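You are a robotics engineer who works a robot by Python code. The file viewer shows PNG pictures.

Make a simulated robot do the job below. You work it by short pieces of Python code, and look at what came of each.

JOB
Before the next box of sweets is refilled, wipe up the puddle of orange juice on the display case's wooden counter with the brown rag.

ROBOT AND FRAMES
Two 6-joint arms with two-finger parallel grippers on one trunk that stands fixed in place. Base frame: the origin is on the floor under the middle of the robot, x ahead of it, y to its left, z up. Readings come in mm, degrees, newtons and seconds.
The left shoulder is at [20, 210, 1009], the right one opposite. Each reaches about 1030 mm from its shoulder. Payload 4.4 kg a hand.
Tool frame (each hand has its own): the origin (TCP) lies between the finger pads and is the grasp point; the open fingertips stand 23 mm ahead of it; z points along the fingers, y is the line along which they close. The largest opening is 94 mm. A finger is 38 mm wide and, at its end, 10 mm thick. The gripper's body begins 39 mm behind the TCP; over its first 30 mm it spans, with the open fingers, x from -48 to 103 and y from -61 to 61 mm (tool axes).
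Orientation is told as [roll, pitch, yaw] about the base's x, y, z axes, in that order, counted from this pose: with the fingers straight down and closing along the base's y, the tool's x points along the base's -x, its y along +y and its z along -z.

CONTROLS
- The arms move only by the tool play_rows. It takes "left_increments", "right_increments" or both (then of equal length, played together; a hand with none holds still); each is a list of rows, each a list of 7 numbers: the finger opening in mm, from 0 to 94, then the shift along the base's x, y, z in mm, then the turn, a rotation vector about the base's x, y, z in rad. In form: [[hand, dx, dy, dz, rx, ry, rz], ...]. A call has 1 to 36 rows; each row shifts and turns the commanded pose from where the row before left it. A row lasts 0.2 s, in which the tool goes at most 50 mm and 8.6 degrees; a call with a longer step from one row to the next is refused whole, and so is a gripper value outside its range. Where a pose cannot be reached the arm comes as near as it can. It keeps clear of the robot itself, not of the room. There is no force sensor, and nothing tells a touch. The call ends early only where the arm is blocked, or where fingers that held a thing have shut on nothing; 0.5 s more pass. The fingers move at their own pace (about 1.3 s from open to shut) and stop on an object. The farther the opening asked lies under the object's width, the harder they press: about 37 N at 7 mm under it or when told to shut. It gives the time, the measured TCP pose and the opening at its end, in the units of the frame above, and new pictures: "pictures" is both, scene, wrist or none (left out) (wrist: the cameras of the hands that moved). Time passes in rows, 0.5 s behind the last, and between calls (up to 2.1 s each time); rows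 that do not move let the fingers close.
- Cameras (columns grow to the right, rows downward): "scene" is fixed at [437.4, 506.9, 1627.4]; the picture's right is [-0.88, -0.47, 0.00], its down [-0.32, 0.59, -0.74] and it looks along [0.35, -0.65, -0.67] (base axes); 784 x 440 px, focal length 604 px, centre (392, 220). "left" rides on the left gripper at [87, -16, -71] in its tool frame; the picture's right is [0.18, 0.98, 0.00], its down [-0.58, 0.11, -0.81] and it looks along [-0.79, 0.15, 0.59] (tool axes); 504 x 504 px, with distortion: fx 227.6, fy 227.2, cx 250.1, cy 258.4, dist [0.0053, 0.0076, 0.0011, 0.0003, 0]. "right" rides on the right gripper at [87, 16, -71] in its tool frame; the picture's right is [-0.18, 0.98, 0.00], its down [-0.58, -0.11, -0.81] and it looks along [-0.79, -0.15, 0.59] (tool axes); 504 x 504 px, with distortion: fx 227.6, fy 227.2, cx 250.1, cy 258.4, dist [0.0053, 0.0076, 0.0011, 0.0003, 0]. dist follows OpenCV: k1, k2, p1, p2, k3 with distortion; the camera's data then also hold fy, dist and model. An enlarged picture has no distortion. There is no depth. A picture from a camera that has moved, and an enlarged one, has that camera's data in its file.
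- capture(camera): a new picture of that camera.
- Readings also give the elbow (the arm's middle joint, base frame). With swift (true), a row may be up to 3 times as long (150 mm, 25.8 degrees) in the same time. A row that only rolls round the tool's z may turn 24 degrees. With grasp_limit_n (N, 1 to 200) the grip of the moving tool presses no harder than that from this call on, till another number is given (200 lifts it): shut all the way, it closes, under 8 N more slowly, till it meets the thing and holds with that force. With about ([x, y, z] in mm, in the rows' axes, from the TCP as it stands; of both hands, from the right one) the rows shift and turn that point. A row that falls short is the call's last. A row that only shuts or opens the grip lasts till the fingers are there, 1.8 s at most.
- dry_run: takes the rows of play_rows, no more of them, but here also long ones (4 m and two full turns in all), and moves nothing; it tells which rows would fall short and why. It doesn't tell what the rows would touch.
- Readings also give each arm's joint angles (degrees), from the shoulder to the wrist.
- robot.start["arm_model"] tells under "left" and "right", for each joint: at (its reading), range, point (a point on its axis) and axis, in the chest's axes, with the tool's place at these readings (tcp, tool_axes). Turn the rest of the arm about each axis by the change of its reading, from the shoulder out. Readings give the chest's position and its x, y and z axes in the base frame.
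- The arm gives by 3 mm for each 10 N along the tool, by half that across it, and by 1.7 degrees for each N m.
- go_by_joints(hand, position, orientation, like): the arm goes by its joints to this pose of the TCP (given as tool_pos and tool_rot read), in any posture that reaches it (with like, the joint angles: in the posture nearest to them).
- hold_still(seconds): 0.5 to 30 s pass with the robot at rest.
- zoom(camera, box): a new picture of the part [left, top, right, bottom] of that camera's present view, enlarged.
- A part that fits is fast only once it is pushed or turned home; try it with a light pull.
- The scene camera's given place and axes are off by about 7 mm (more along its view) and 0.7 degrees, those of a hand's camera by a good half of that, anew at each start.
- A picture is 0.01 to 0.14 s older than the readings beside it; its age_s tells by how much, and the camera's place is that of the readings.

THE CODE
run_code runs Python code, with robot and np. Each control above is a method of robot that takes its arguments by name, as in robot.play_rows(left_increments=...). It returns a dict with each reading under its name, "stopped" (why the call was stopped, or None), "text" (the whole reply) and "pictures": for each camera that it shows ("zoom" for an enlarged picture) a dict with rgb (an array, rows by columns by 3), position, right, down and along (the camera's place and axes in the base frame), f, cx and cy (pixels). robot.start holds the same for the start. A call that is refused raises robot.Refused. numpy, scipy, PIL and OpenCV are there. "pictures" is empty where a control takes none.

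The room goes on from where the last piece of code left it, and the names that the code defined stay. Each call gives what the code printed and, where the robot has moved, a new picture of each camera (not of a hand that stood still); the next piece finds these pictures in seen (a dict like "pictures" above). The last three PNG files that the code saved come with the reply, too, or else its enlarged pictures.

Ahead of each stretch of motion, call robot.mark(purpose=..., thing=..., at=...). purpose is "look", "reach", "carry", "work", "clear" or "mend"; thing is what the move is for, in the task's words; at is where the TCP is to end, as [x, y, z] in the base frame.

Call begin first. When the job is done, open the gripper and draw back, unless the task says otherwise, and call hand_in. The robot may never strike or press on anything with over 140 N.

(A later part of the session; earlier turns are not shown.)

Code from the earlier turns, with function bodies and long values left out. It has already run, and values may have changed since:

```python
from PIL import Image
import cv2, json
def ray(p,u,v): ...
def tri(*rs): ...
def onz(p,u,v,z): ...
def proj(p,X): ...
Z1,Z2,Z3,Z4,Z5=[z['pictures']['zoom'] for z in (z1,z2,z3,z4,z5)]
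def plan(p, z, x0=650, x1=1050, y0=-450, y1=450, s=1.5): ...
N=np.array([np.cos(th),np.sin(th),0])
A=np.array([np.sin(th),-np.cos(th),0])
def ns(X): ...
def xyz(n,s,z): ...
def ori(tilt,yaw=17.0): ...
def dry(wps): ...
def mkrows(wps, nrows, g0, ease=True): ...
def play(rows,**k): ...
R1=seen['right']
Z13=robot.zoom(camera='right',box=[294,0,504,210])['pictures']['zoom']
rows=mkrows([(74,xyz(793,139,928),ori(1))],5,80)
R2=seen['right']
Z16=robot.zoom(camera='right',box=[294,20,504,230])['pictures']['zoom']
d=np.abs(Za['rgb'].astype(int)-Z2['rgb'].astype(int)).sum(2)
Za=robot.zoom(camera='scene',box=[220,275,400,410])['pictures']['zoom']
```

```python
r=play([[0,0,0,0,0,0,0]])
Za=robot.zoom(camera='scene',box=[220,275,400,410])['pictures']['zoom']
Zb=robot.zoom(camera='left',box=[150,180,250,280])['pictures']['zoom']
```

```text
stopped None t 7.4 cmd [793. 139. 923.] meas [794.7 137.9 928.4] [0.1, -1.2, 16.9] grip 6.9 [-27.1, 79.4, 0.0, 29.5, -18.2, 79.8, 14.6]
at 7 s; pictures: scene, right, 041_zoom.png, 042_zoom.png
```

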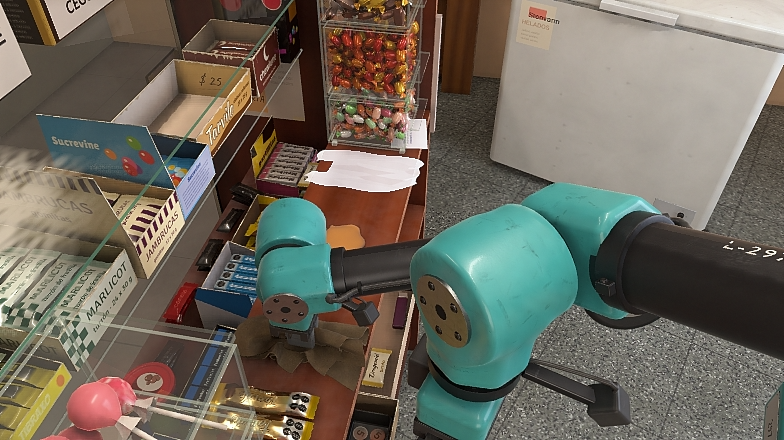

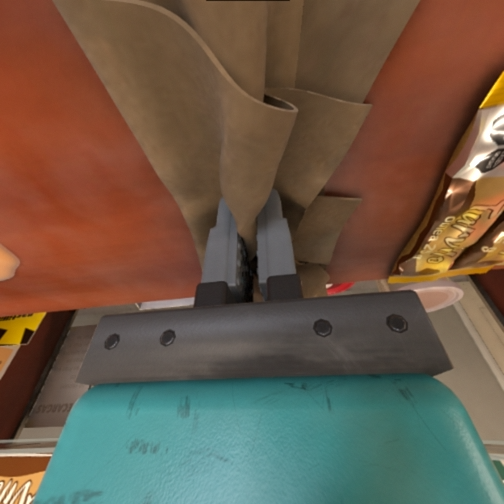

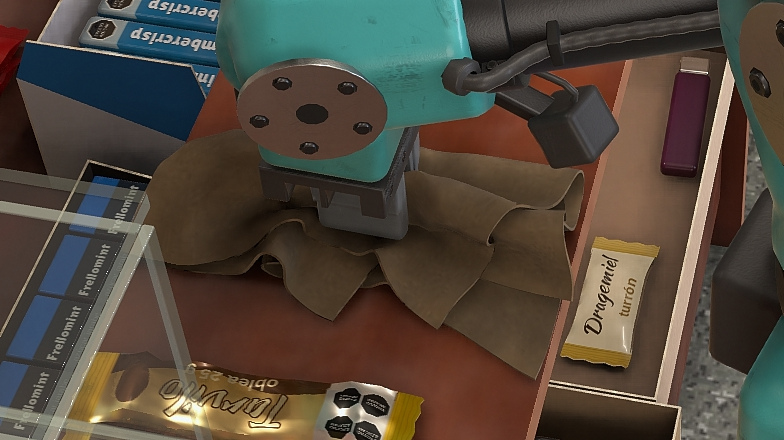

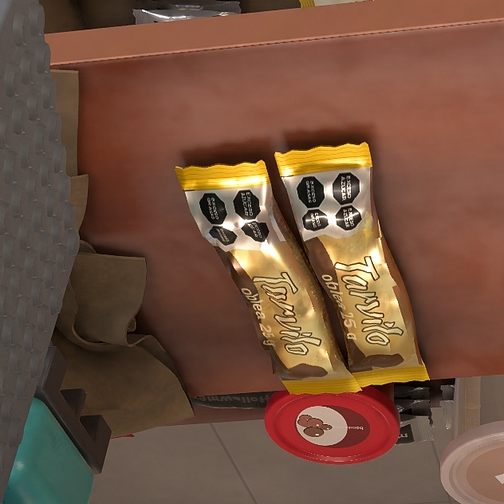

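```python
def zt(t,base=927.0):return base+23*np.cos(np.radians(t))+19*np.sin(np.radians(t))-23
rowsA=mkrows([(0,xyz(793,165,937),ori(2)),(0,xyz(793,215,937),ori(3)),(0,xyz(792,250,zt(4)),ori(4))],7,0)
print(robot.dry_run(right_increments=rowsA)['text'])
robot.mark(purpose='carry',thing='brown rag',at=[float(v) for v in xyz(792,250,zt(4))])
r=play(rowsA)
rowsB=mkrows([(0,xyz(792,335,zt(7)),ori(7))],12,0,ease=False)
print(robot.dry_run(right_increments=rowsB)['text'])
if r['stopped'] is None:
    robot.mark(purpose='work',thing='puddle of orange juice',at=[float(v) for v in xyz(792,412,zt(10))])
    r=play(rowsB)
Za=robot.zoom(camera='scene',box=[250,170,430,310])['pictures']['zoom']
Zb=robot.zoom(camera='left',box=[0,170,130,300])['pictures']['zoom']
```

```text
every row is in reach
stopped None t 9.3 cmd [792.  250.  928.3] meas [791.8 250.6 929.3] [0.2, -4.1, 16.9] grip 6.3 [-20.0, 72.0, 0.0, 40.5, -20.1, 71.4, 9.5]
every row is in reach
stopped None t 12.2 cmd [792.  335.  929.1] meas [793.1 336.  929.6] [-0.1, -7.2, 16.9] grip 6.2 [-14.4, 70.3, 0.0, 40.1, -20.6, 68.5, 3.9]
at 12 s; pictures: scene, right, 048_zoom.png, 049_zoom.png
```

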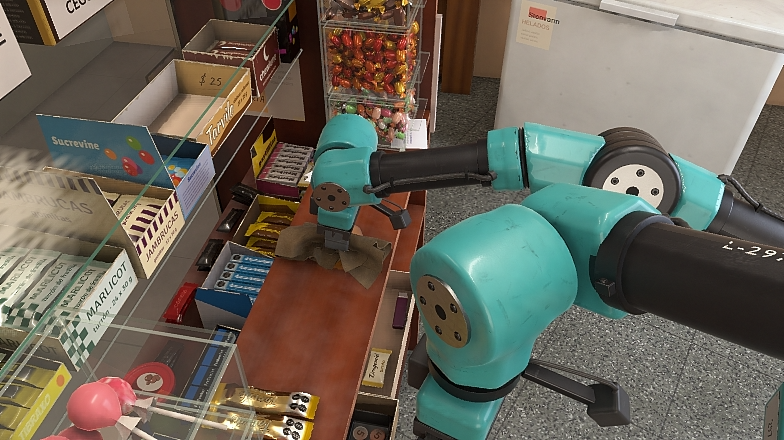

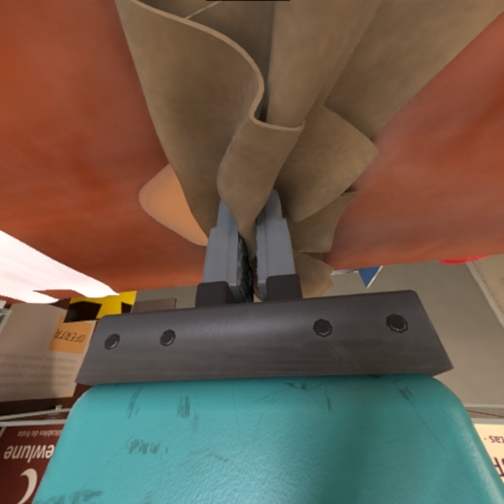

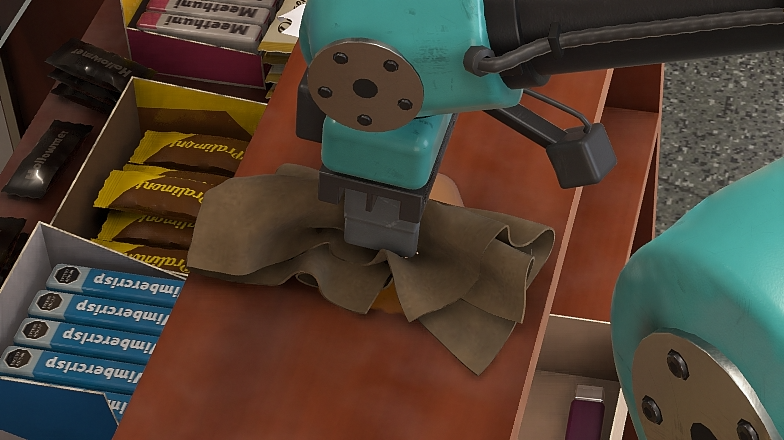

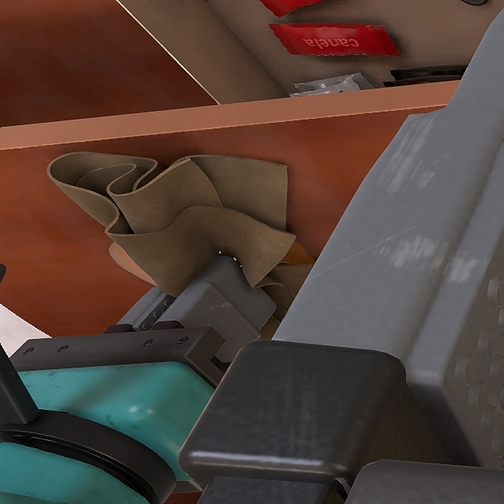

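```python
R3=seen['right']
print('puddle end',ns(onz(R3,139,197,902)),'bag',ns(onz(R3,0,231,903)),ns(onz(R3,113,292,903)),'rag lead',ns(onz(Za,553,230,912)),ns(onz(Za,285,165,912)))
rowsB=mkrows([(0,xyz(793,350,zt(7.5,926)),ori(7.5)),(0,xyz(796,405,zt(10,926)),ori(10))],12,0,ease=False)
t=robot.dry_run(right_increments=rowsB)['text'];print(t)
if 'every row' in t:r=play(rowsB)
Za=robot.zoom(camera='scene',box=[250,170,430,310])['pictures']['zoom']
Zb=robot.zoom(camera='left',box=[0,170,130,300])['pictures']['zoom']
```

```text
puddle end [776.1 391.4 902. ] bag [784. 490. 903.] [891.1 497.6 903. ] rag lead [711.8 362.1 912. ] [869.1 383.8 912. ]
every row is in reach
stopped None t 15.2 cmd [796.  405.  928.9] meas [796.6 403.6 931.6] [0.2, -9.8, 16.8] grip 6.2 [-9.8, 72.1, 0.0, 32.3, -19.4, 70.1, -2.8]
at 15 s; pictures: scene, right, 053_zoom.png, 054_zoom.png
```

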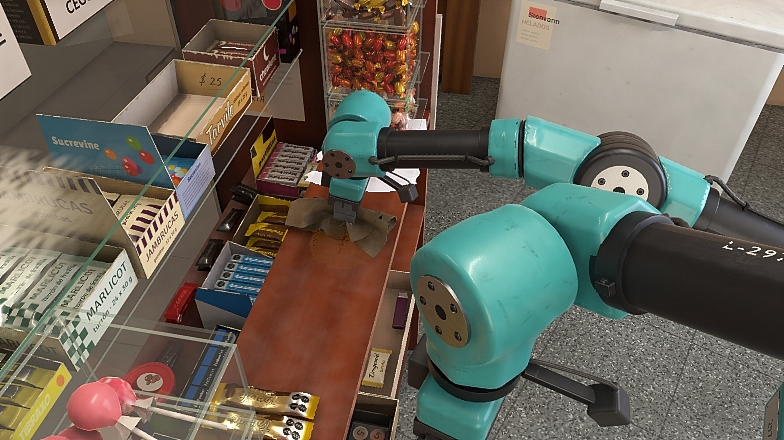

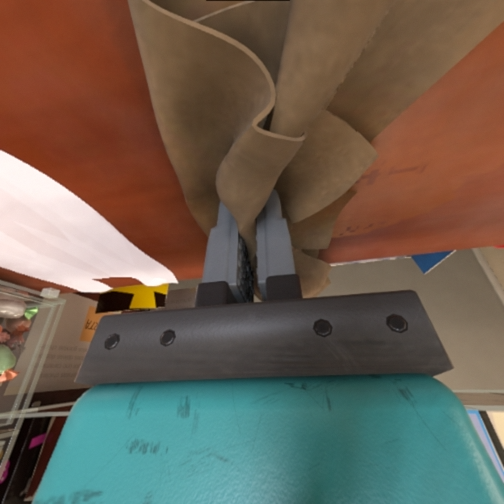

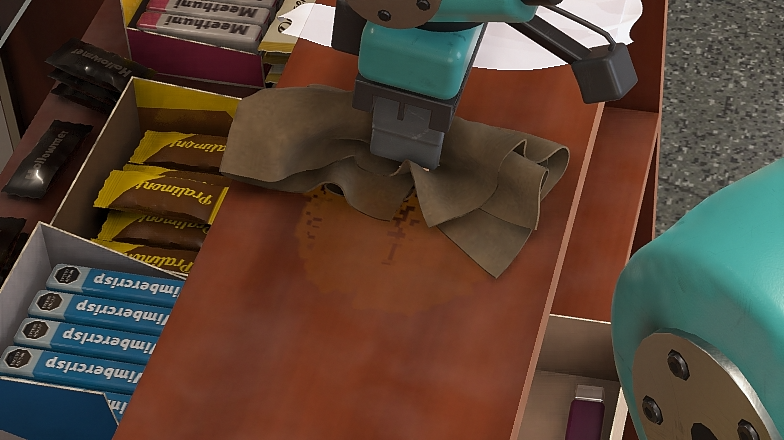

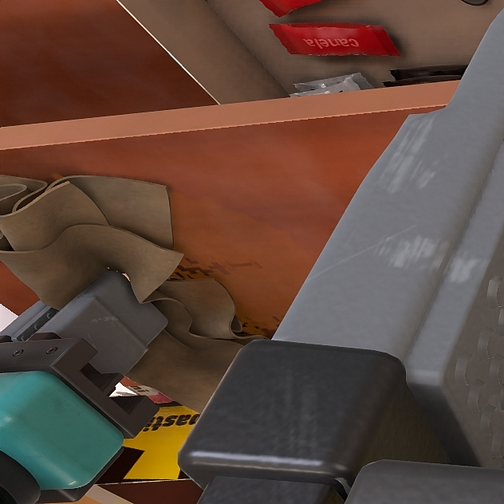

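```python
def plan2(p,z=902,n0=670,n1=920,s0=30,s1=520,k=2.2,grid=True,img=None):
    ss=np.arange(s0,s1,1/k);nn=np.arange(n1,n0,-1/k)
    Nn,Ss=np.meshgrid(nn,ss,indexing='ij')
    d=Nn[...,None]*N+Ss[...,None]*A+np.array([0,0,z])-p['position']
    a=d@p['along'];x=d@p['right']/a;y=d@p['down']/a
    if p.get('dist') is not None:
        k1,k2,p1,p2,k3=p['dist'];r_=x*x+y*y;q=1+k1*r_+k2*r_*r_
        x,y=x*q+2*p1*x*y+p2*(r_+2*x*x),y*q+p1*(r_+2*y*y)+2*p2*x*y
    u=p['cx']+p['f']*x;v=p['cy']+p.get('fy',p['f'])*y;u[a<=0]=-9
    im=cv2.remap(np.ascontiguousarray(p['rgb'] if img is None else img),u.astype('f4'),v.astype('f4'),cv2.INTER_LINEAR)
    if grid:
        for xx in range(700,n1,50):
            rr=int((n1-xx)*k);cv2.line(im,(0,rr),(12,rr),(0,255,255),1);cv2.putText(im,str(xx),(14,rr+4),0,.4,(255,255,0))
            for yy in range(50,s1,50):cv2.circle(im,(int((yy-s0)*k),rr),1,(0,255,255))
        for yy in range(50,s1,50):
            c=int((yy-s0)*k);cv2.line(im,(c,0),(c,10),(0,255,255),1);cv2.putText(im,str(yy),(c-10,22),0,.4,(255,255,0))
    return im
def filmimg(p):
    f=cv2.GaussianBlur(p['rgb'].astype('f4'),(0,0),1.5)
    h=(f[...,1]-f[...,2])/(f[...,0]-f[...,2]+1e-3)
    return cv2.applyColorMap(np.clip((h-0.15)/0.35*255,0,255).astype('u1'),cv2.COLORMAP_TURBO)[...,::-1]
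def filmview(box=[250,170,430,310]):
    p=robot.zoom(camera='scene',box=box)['pictures']['zoom']
    Image.fromarray(np.vstack([plan2(p,906),plan2(p,906,img=filmimg(p))])).save('film.png');return p
F1=filmview()
Image.fromarray(robot.zoom(camera='scene',box=[290,205,400,280])['pictures']['zoom']['rgb']).save('a.png')
Image.fromarray(robot.zoom(camera='right',box=[300,80,504,284])['pictures']['zoom']['rgb']).save('b.png')
```

```text
at 15 s; pictures: film.png, a.png, b.png
```

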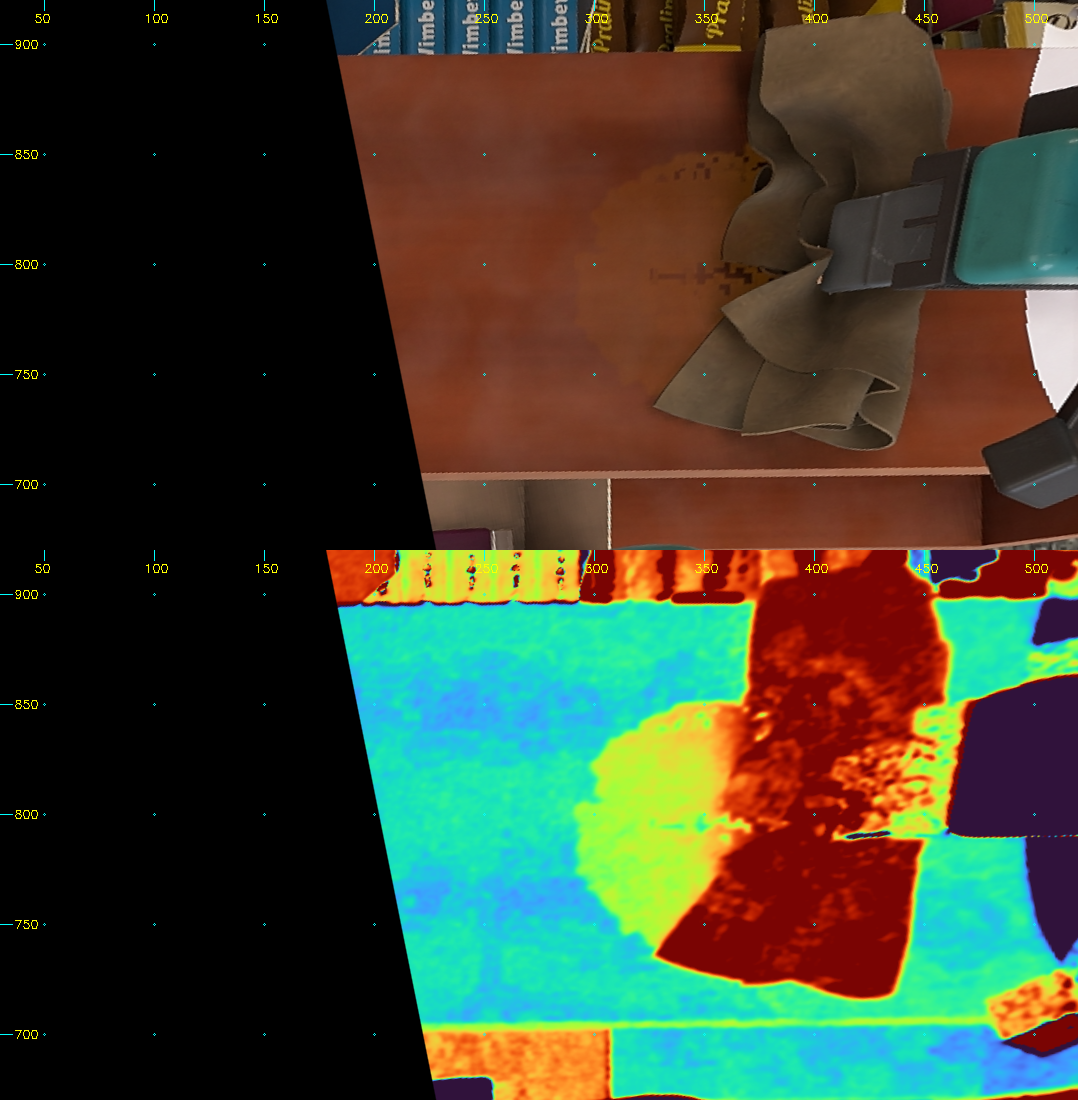

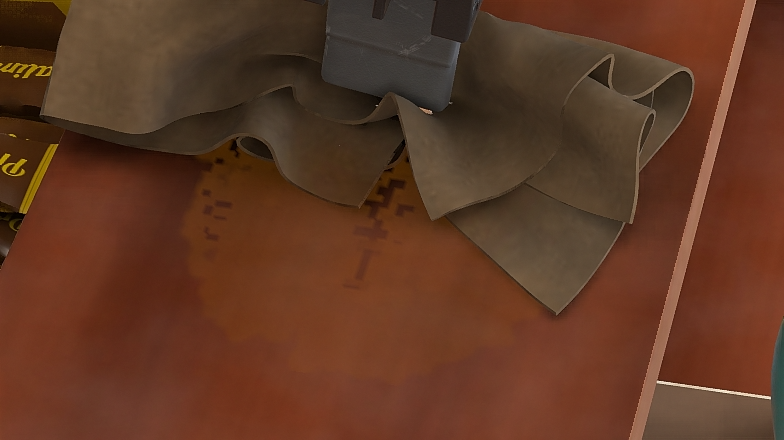

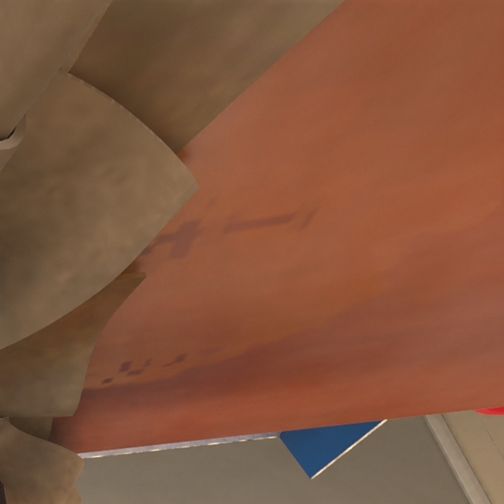

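```python
tgt=xyz(790,285,zt(5,925.5))
rowsB=mkrows([(0,tgt,ori(5))],18,0)
t=robot.dry_run(right_increments=rowsB)['text'];print(t)
robot.mark(purpose='work',thing='puddle of orange juice',at=[float(v) for v in tgt])
if 'every row' in t:r=play(rowsB)
F2=filmview()
Image.fromarray(robot.zoom(camera='left',box=[0,170,130,300])['pictures']['zoom']['rgb']).save('a.png')
Image.fromarray(robot.zoom(camera='right',box=[0,50,250,300])['pictures']['zoom']['rgb']).save('b.png')
```

```text
every row is in reach
stopped None t 19.3 cmd [790.  285.  927.1] meas [790.3 287.1 929.3] [-0.4, -5.1, 17.1] grip 6.2 [-17.6, 70.9, 0.0, 41.4, -20.8, 69.9, 7.3]
at 19 s; pictures: scene, right, film.png, a.png, b.png
```

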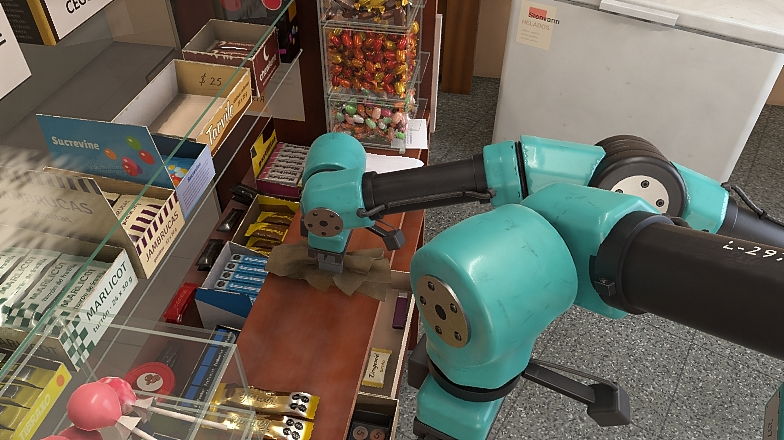

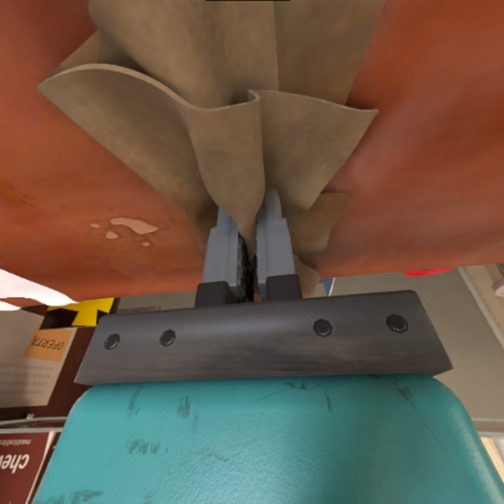

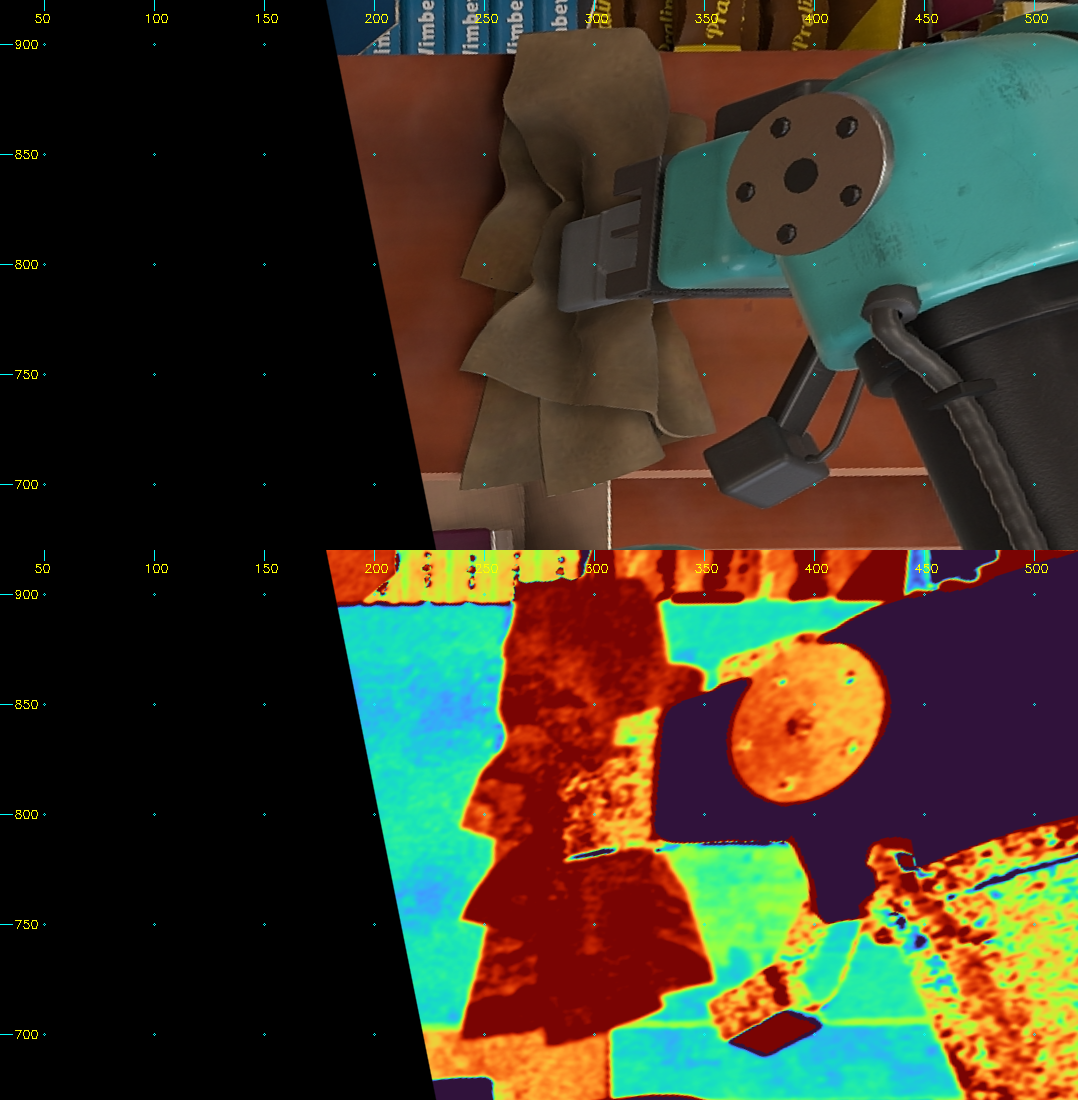

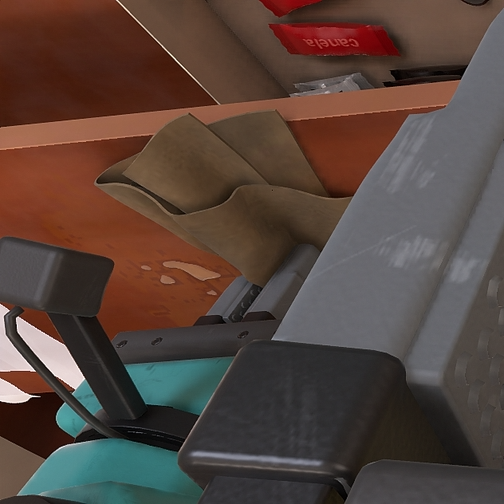

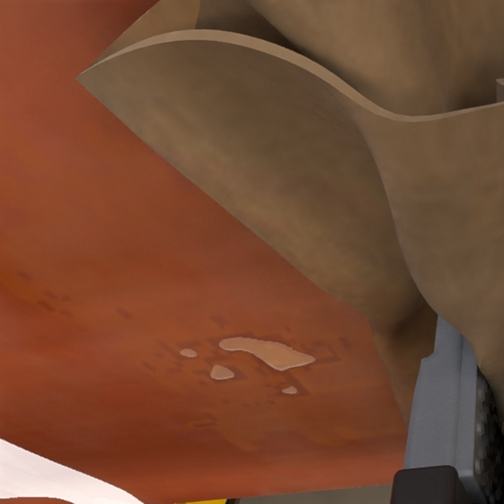

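```python
Pr=robot.zoom(camera='right',box=[0,0,300,300])['pictures']['zoom']
Pl=robot.zoom(camera='left',box=[0,170,130,300])['pictures']['zoom']
kw=dict(z=903,s0=250,s1=520,k=2.2)
Image.fromarray(np.vstack([np.hstack([plan2(p,**kw),plan2(p,img=filmimg(p),**kw)]) for p in (Pr,Pl)])).save('film.png')
Image.fromarray(robot.zoom(camera='left',box=[0,195,84,279])['pictures']['zoom']['rgb']).save('a.png')
Image.fromarray(robot.zoom(camera='scene',box=[262,228,398,305])['pictures']['zoom']['rgb']).save('b.png')
```

```text
at 19 s; pictures: film.png, a.png, b.png
```

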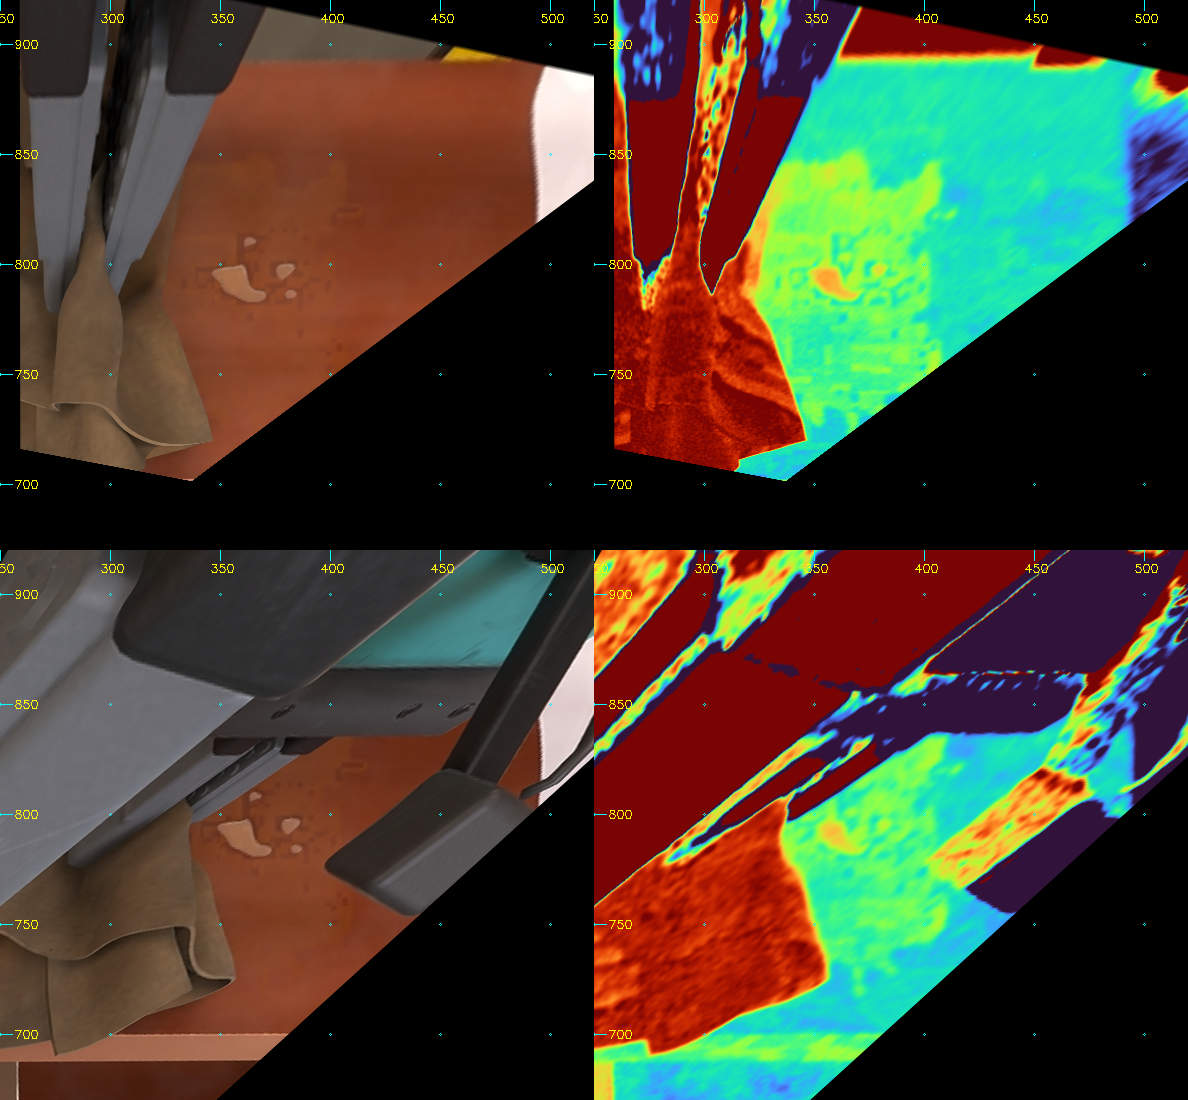

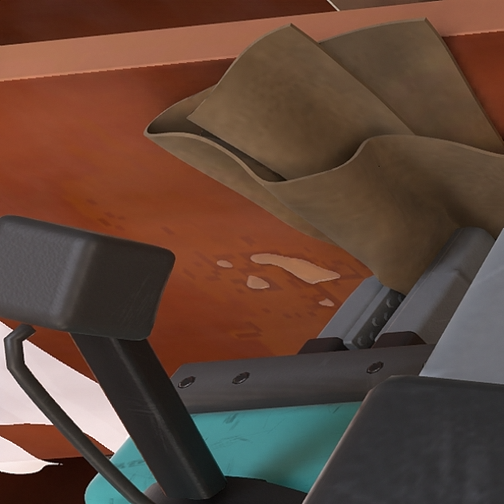

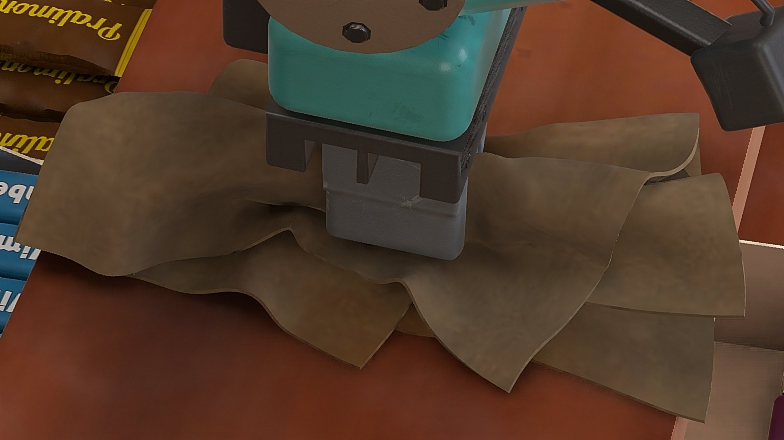

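```python
def W(n,s,t,b=926.0,yaw=17):return (0,xyz(n,s,zt(t,b)),ori(t,yaw))
wps=[W(808,298,8),W(817,330,11),W(817,385,15),W(808,408,14),W(788,415,10),W(769,400,6),W(764,360,4),W(764,300,3),W(772,270,3)]
rowsB=mkrows(wps,36,0,ease=False)
t=robot.dry_run(right_increments=rowsB)['text'];print(t)
robot.mark(purpose='work',thing='puddle of orange juice',at=[float(v) for v in wps[-1][1]])
if 'every row' in t:r=play(rowsB)
def views():
    Pr=robot.zoom(camera='right',box=[0,0,300,300])['pictures']['zoom']
    Pl=robot.zoom(camera='left',box=[0,170,130,300])['pictures']['zoom']
    kw=dict(z=903,s0=250,s1=520,k=2.2)
    Image.fromarray(np.vstack([np.hstack([plan2(p,**kw),plan2(p,img=filmimg(p),**kw)]) for p in (Pr,Pl)])).save('film.png')
    Image.fromarray(Pl['rgb']).save('a.png')
    Image.fromarray(robot.zoom(camera='scene',box=[250,190,430,330])['pictures']['zoom']['rgb']).save('b.png')
views()
```

```text
every row is in reach
stopped None t 27.1 cmd [772. 270. 927.] meas [772.3 271.5 928.5] [-0.3, -3.0, 17.1] grip 6.2 [-18.6, 68.0, 0.0, 48.5, -20.9, 68.3, 9.7]
at 27 s; pictures: scene, right, film.png, a.png, b.png
```

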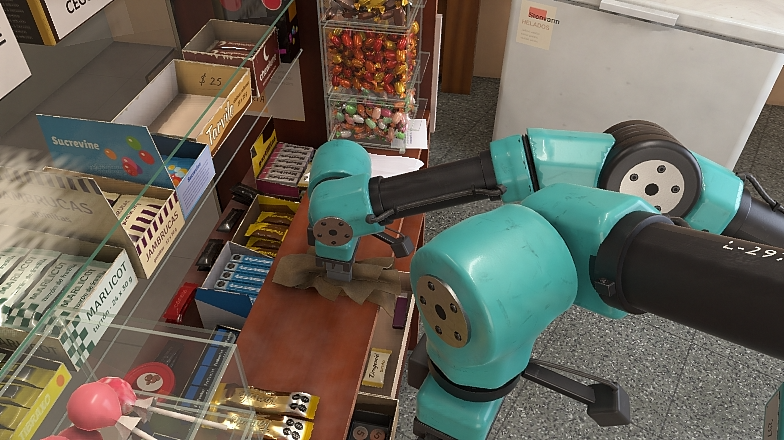

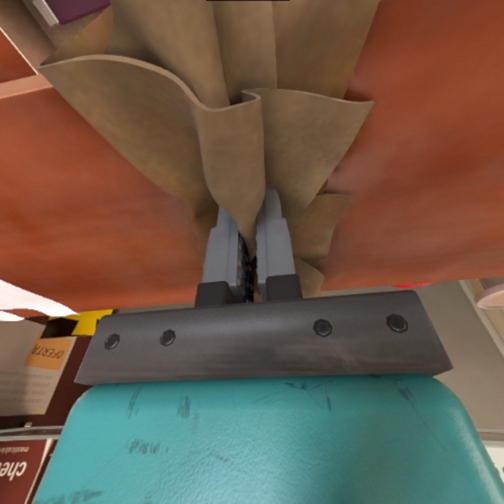

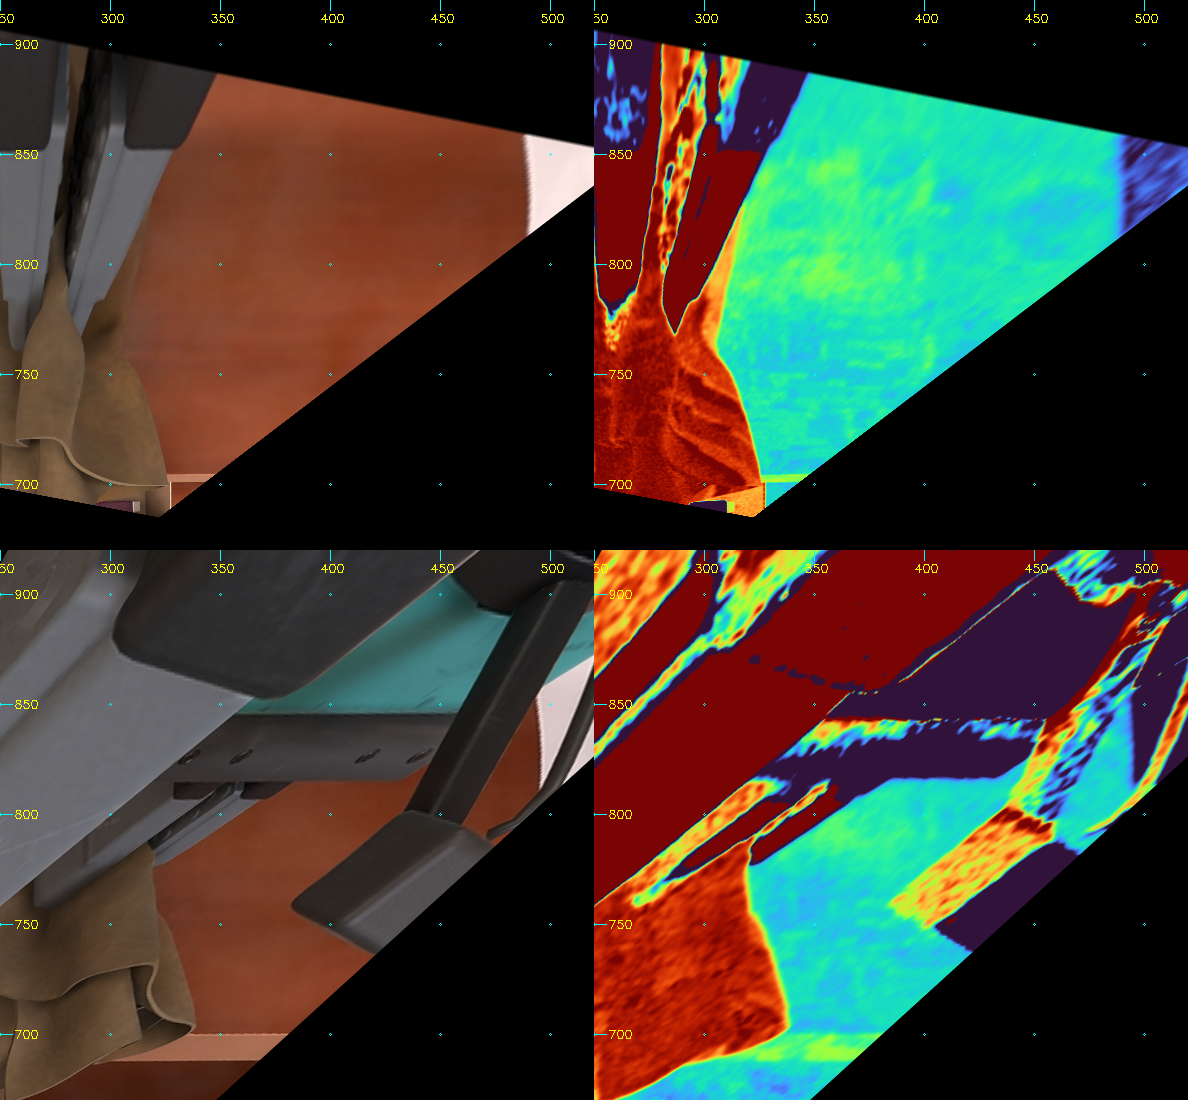

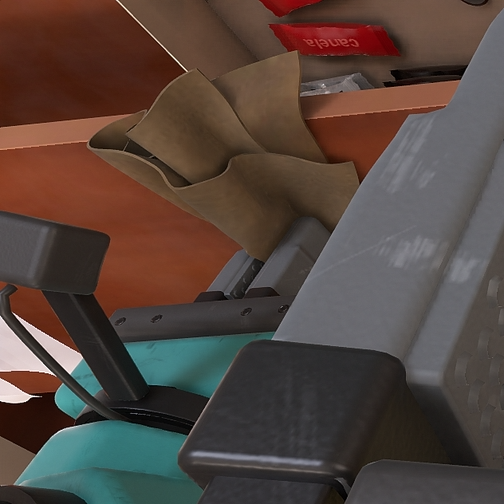

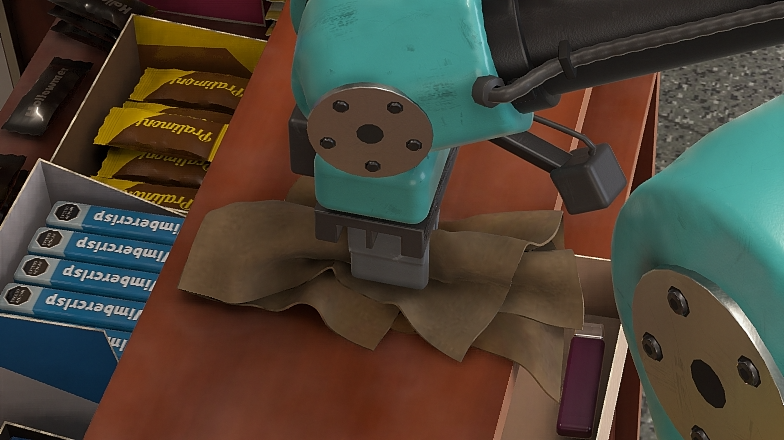

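```python
wps=[W(795,288,4),W(806,320,7),W(808,385,12),W(820,408,17),W(838,396,21),W(843,360,20),W(840,315,17),W(826,283,12),W(803,258,6)]
rowsB=mkrows(wps,36,0,ease=False)
t=robot.dry_run(right_increments=rowsB)['text'];print(t)
robot.mark(purpose='work',thing='puddle of orange juice',at=[float(v) for v in wps[-1][1]])
if 'every row' in t:
    r=play(rowsB)
    views()
```

```text
every row is in reach
stopped None t 34.8 cmd [803.  258.  927.9] meas [804.4 258.9 930. ] [-0.1, -6.0, 17.0] grip 6.2 [-19.4, 74.2, 0.0, 35.6, -20.4, 71.9, 8.1]
at 35 s; pictures: scene, right, film.png, a.png, b.png
```

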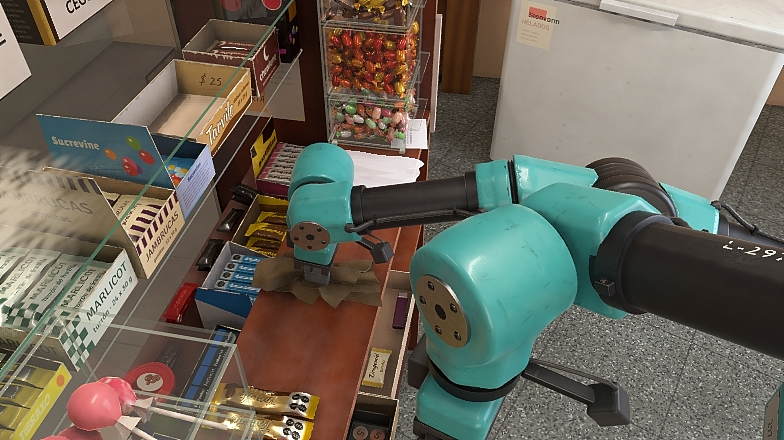

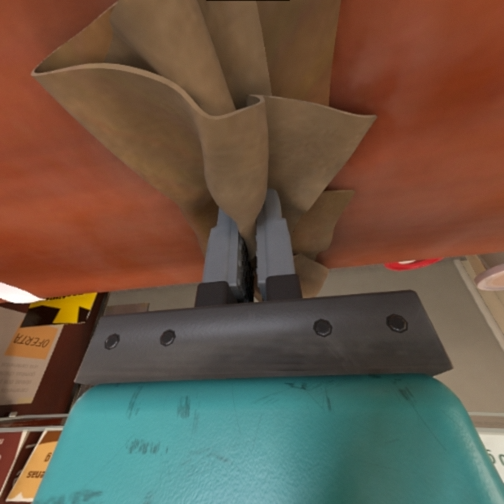

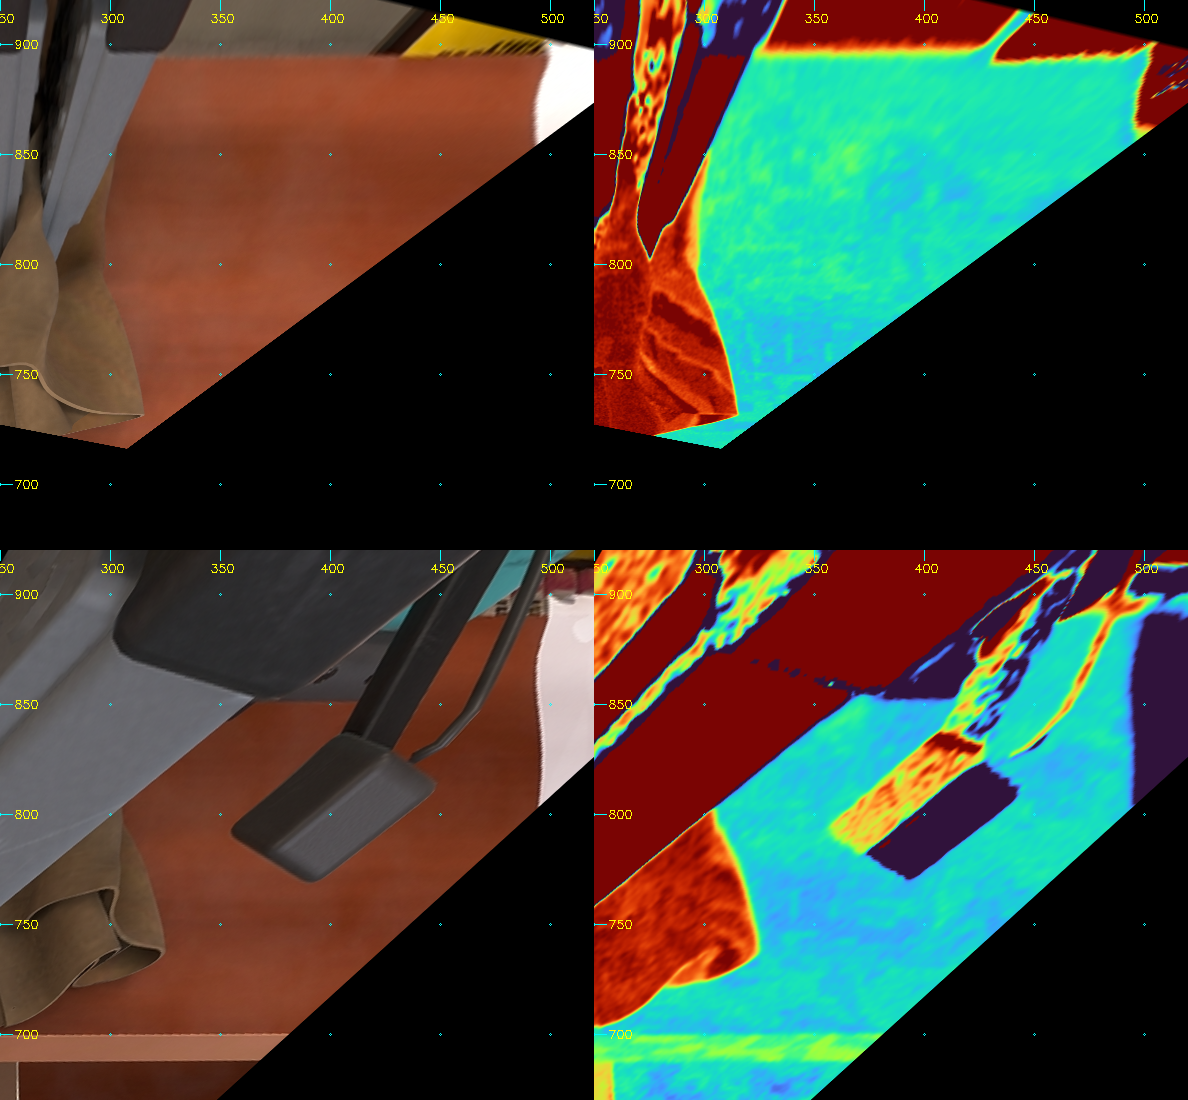

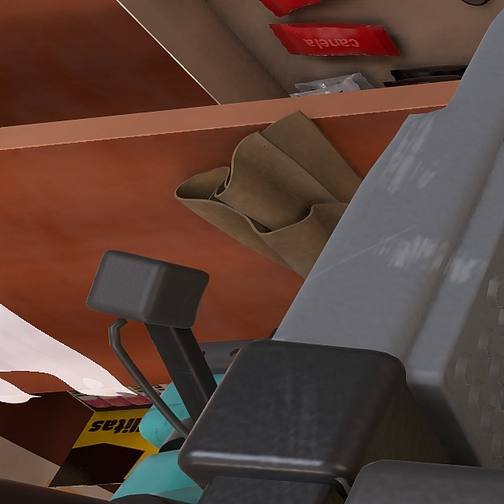

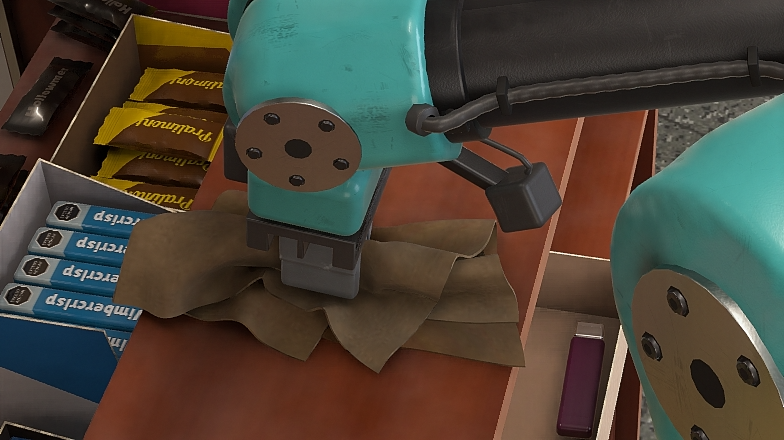

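```python
tgt=xyz(793,142,930)
rows=mkrows([(0,xyz(800,246,952),ori(5)),(0,xyz(795,200,965),ori(4)),(0,xyz(793,152,953),ori(2)),(0,tgt,ori(1))],10,0)
t=robot.dry_run(right_increments=rows)['text'];print(t)
robot.mark(purpose='carry',thing='brown rag',at=[float(v) for v in tgt])
if 'every row' in t:
    r=play(rows)
Pl=robot.zoom(camera='left',box=[0,150,170,320])['pictures']['zoom']
Ps=robot.zoom(camera='scene',box=[280,130,450,280])['pictures']['zoom']
kw=dict(z=904,s0=200,s1=520,k=1.8)
Image.fromarray(np.vstack([np.hstack([plan2(p,**kw),plan2(p,img=filmimg(p),**kw)]) for p in (Ps,Pl)])).save('film.png')
Image.fromarray(Pl['rgb']).save('a.png')
Image.fromarray(robot.zoom(camera='scene',box=[220,275,400,410])['pictures']['zoom']['rgb']).save('b.png')
```

```text
every row is in reach
stopped None t 37.2 cmd [793. 142. 930.] meas [794.  143.1 932.6] [-0.4, -1.2, 17.1] grip 6.3 [-27.0, 78.8, 0.0, 30.2, -18.7, 79.8, 14.4]
at 37 s; pictures: scene, right, film.png, a.png, b.png
```

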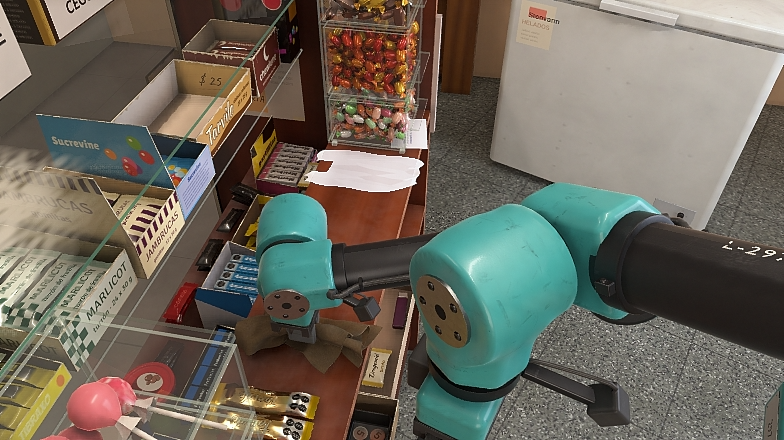

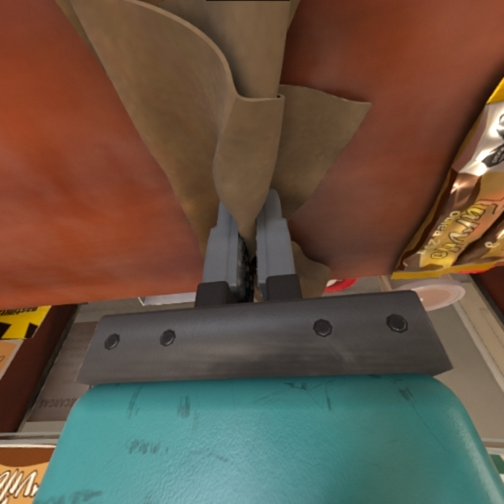

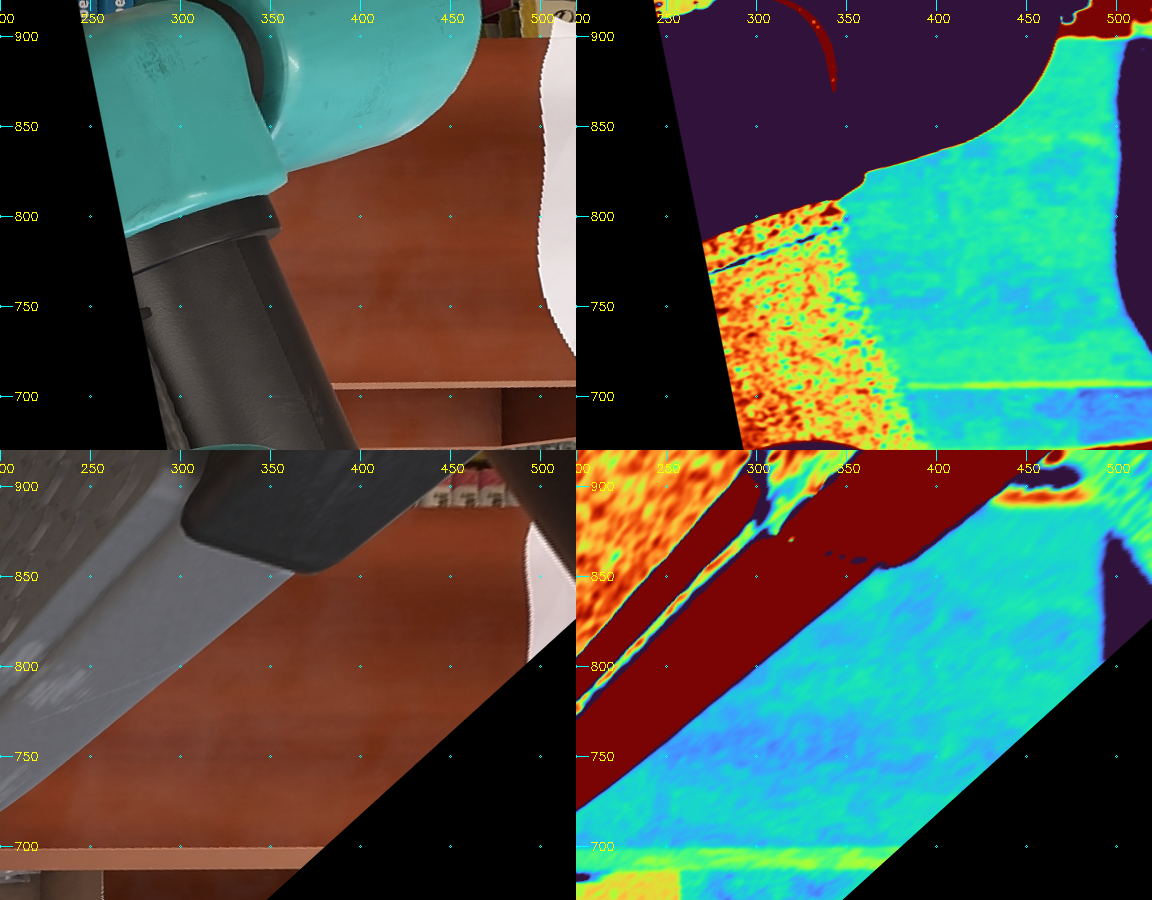

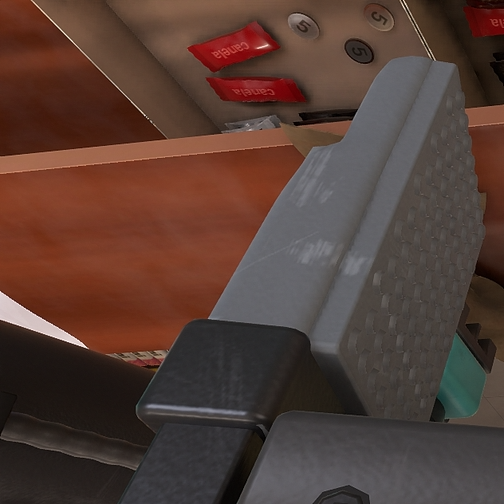

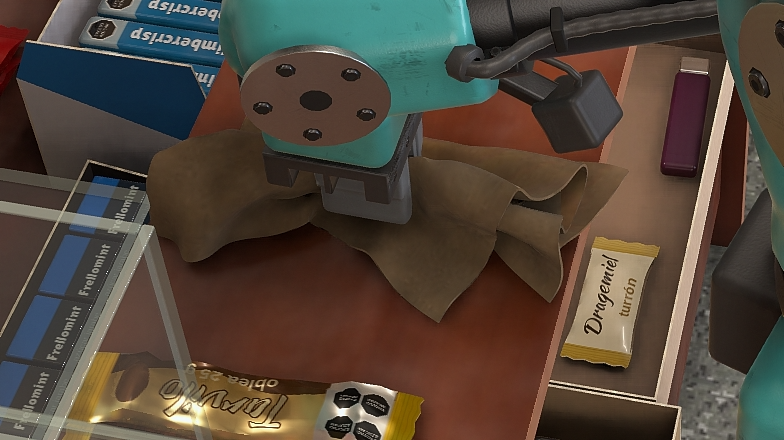

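```python
end=xyz(570,330,1130)
robot.mark(purpose='clear',thing='brown rag',at=[float(v) for v in end])
rows=[[60,0,0,0,0,0,0]]+mkrows([(60,xyz(791,143,965),ori(1.5)),(70,xyz(778,150,1005),ori(2))],5,60)
t=robot.dry_run(right_increments=rows)['text'];print(t)
if 'every row' in t:r=play(rows)
Image.fromarray(robot.zoom(camera='scene',box=[220,275,400,410])['pictures']['zoom']['rgb']).save('b.png')
```

```text
every row is in reach
stopped None t 39.5 cmd [ 778.  150. 1005.] meas [ 778.4  151.3 1005.6] [-0.3, -2.2, 17.1] grip 70.4 [-28.2, 71.0, 0.0, 36.4, -18.6, 80.6, 15.1]
at 39 s; pictures: scene, right, b.png
```

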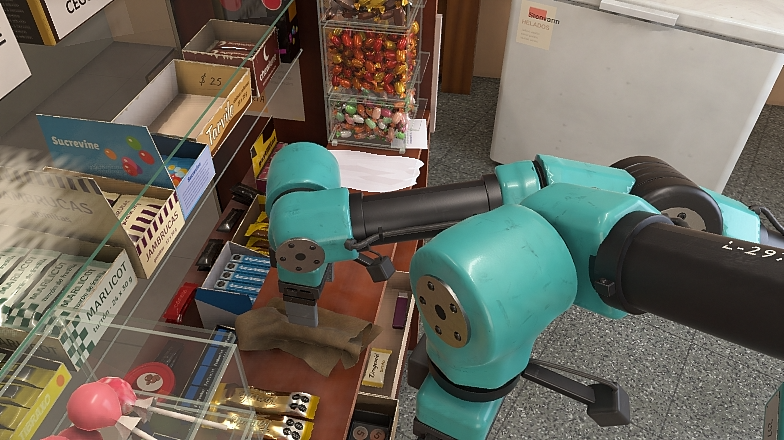

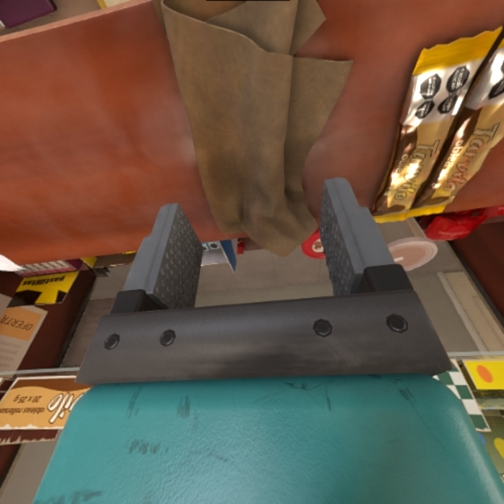

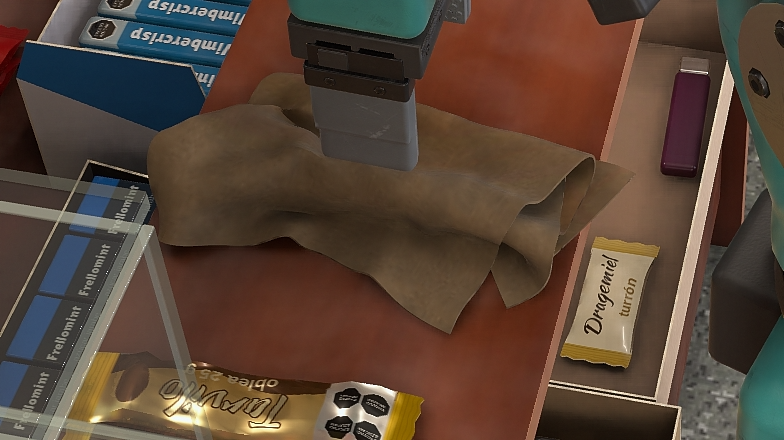

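```python
rows=mkrows([(94,end,ori(0,12))],9,70)
t=robot.dry_run(right_increments=rows)['text'];print(t,max(np.linalg.norm(w[1:4]) for w in rows))
if 'every row' in t:r=play(rows)
Ps=robot.zoom(camera='scene',box=[280,130,450,280])['pictures']['zoom']
P1=robot.zoom(camera='scene',box=[200,130,460,440])['pictures']['zoom']
kw=dict(z=904,s0=200,s1=520,k=1.8)
Image.fromarray(np.vstack([np.hstack([plan2(p,**kw),plan2(p,img=filmimg(p),**kw)]) for p in (Z3,Ps)])).save('film.png')
Image.fromarray(Ps['rgb']).save('a.png')
d=np.abs(cv2.GaussianBlur(P1['rgb'],(0,0),1).astype(int)-cv2.GaussianBlur(Z1['rgb'],(0,0),1).astype(int)).sum(2)
Image.fromarray(np.vstack([P1['rgb'],np.repeat(np.clip(d*2,0,255).astype('u1')[...,None],3,2)])).save('b.png')
```

```text
every row is in reach 44.34712543242789
stopped None t 41.7 cmd [ 570.  330. 1130.] meas [ 571.1  332.2 1131.3] [-0.2, 0.0, 11.9] grip 93.9 [-20.3, 31.8, 0.0, 86.0, -20.2, 70.5, 16.5]
at 42 s; pictures: scene, right, film.png, a.png, b.png
```

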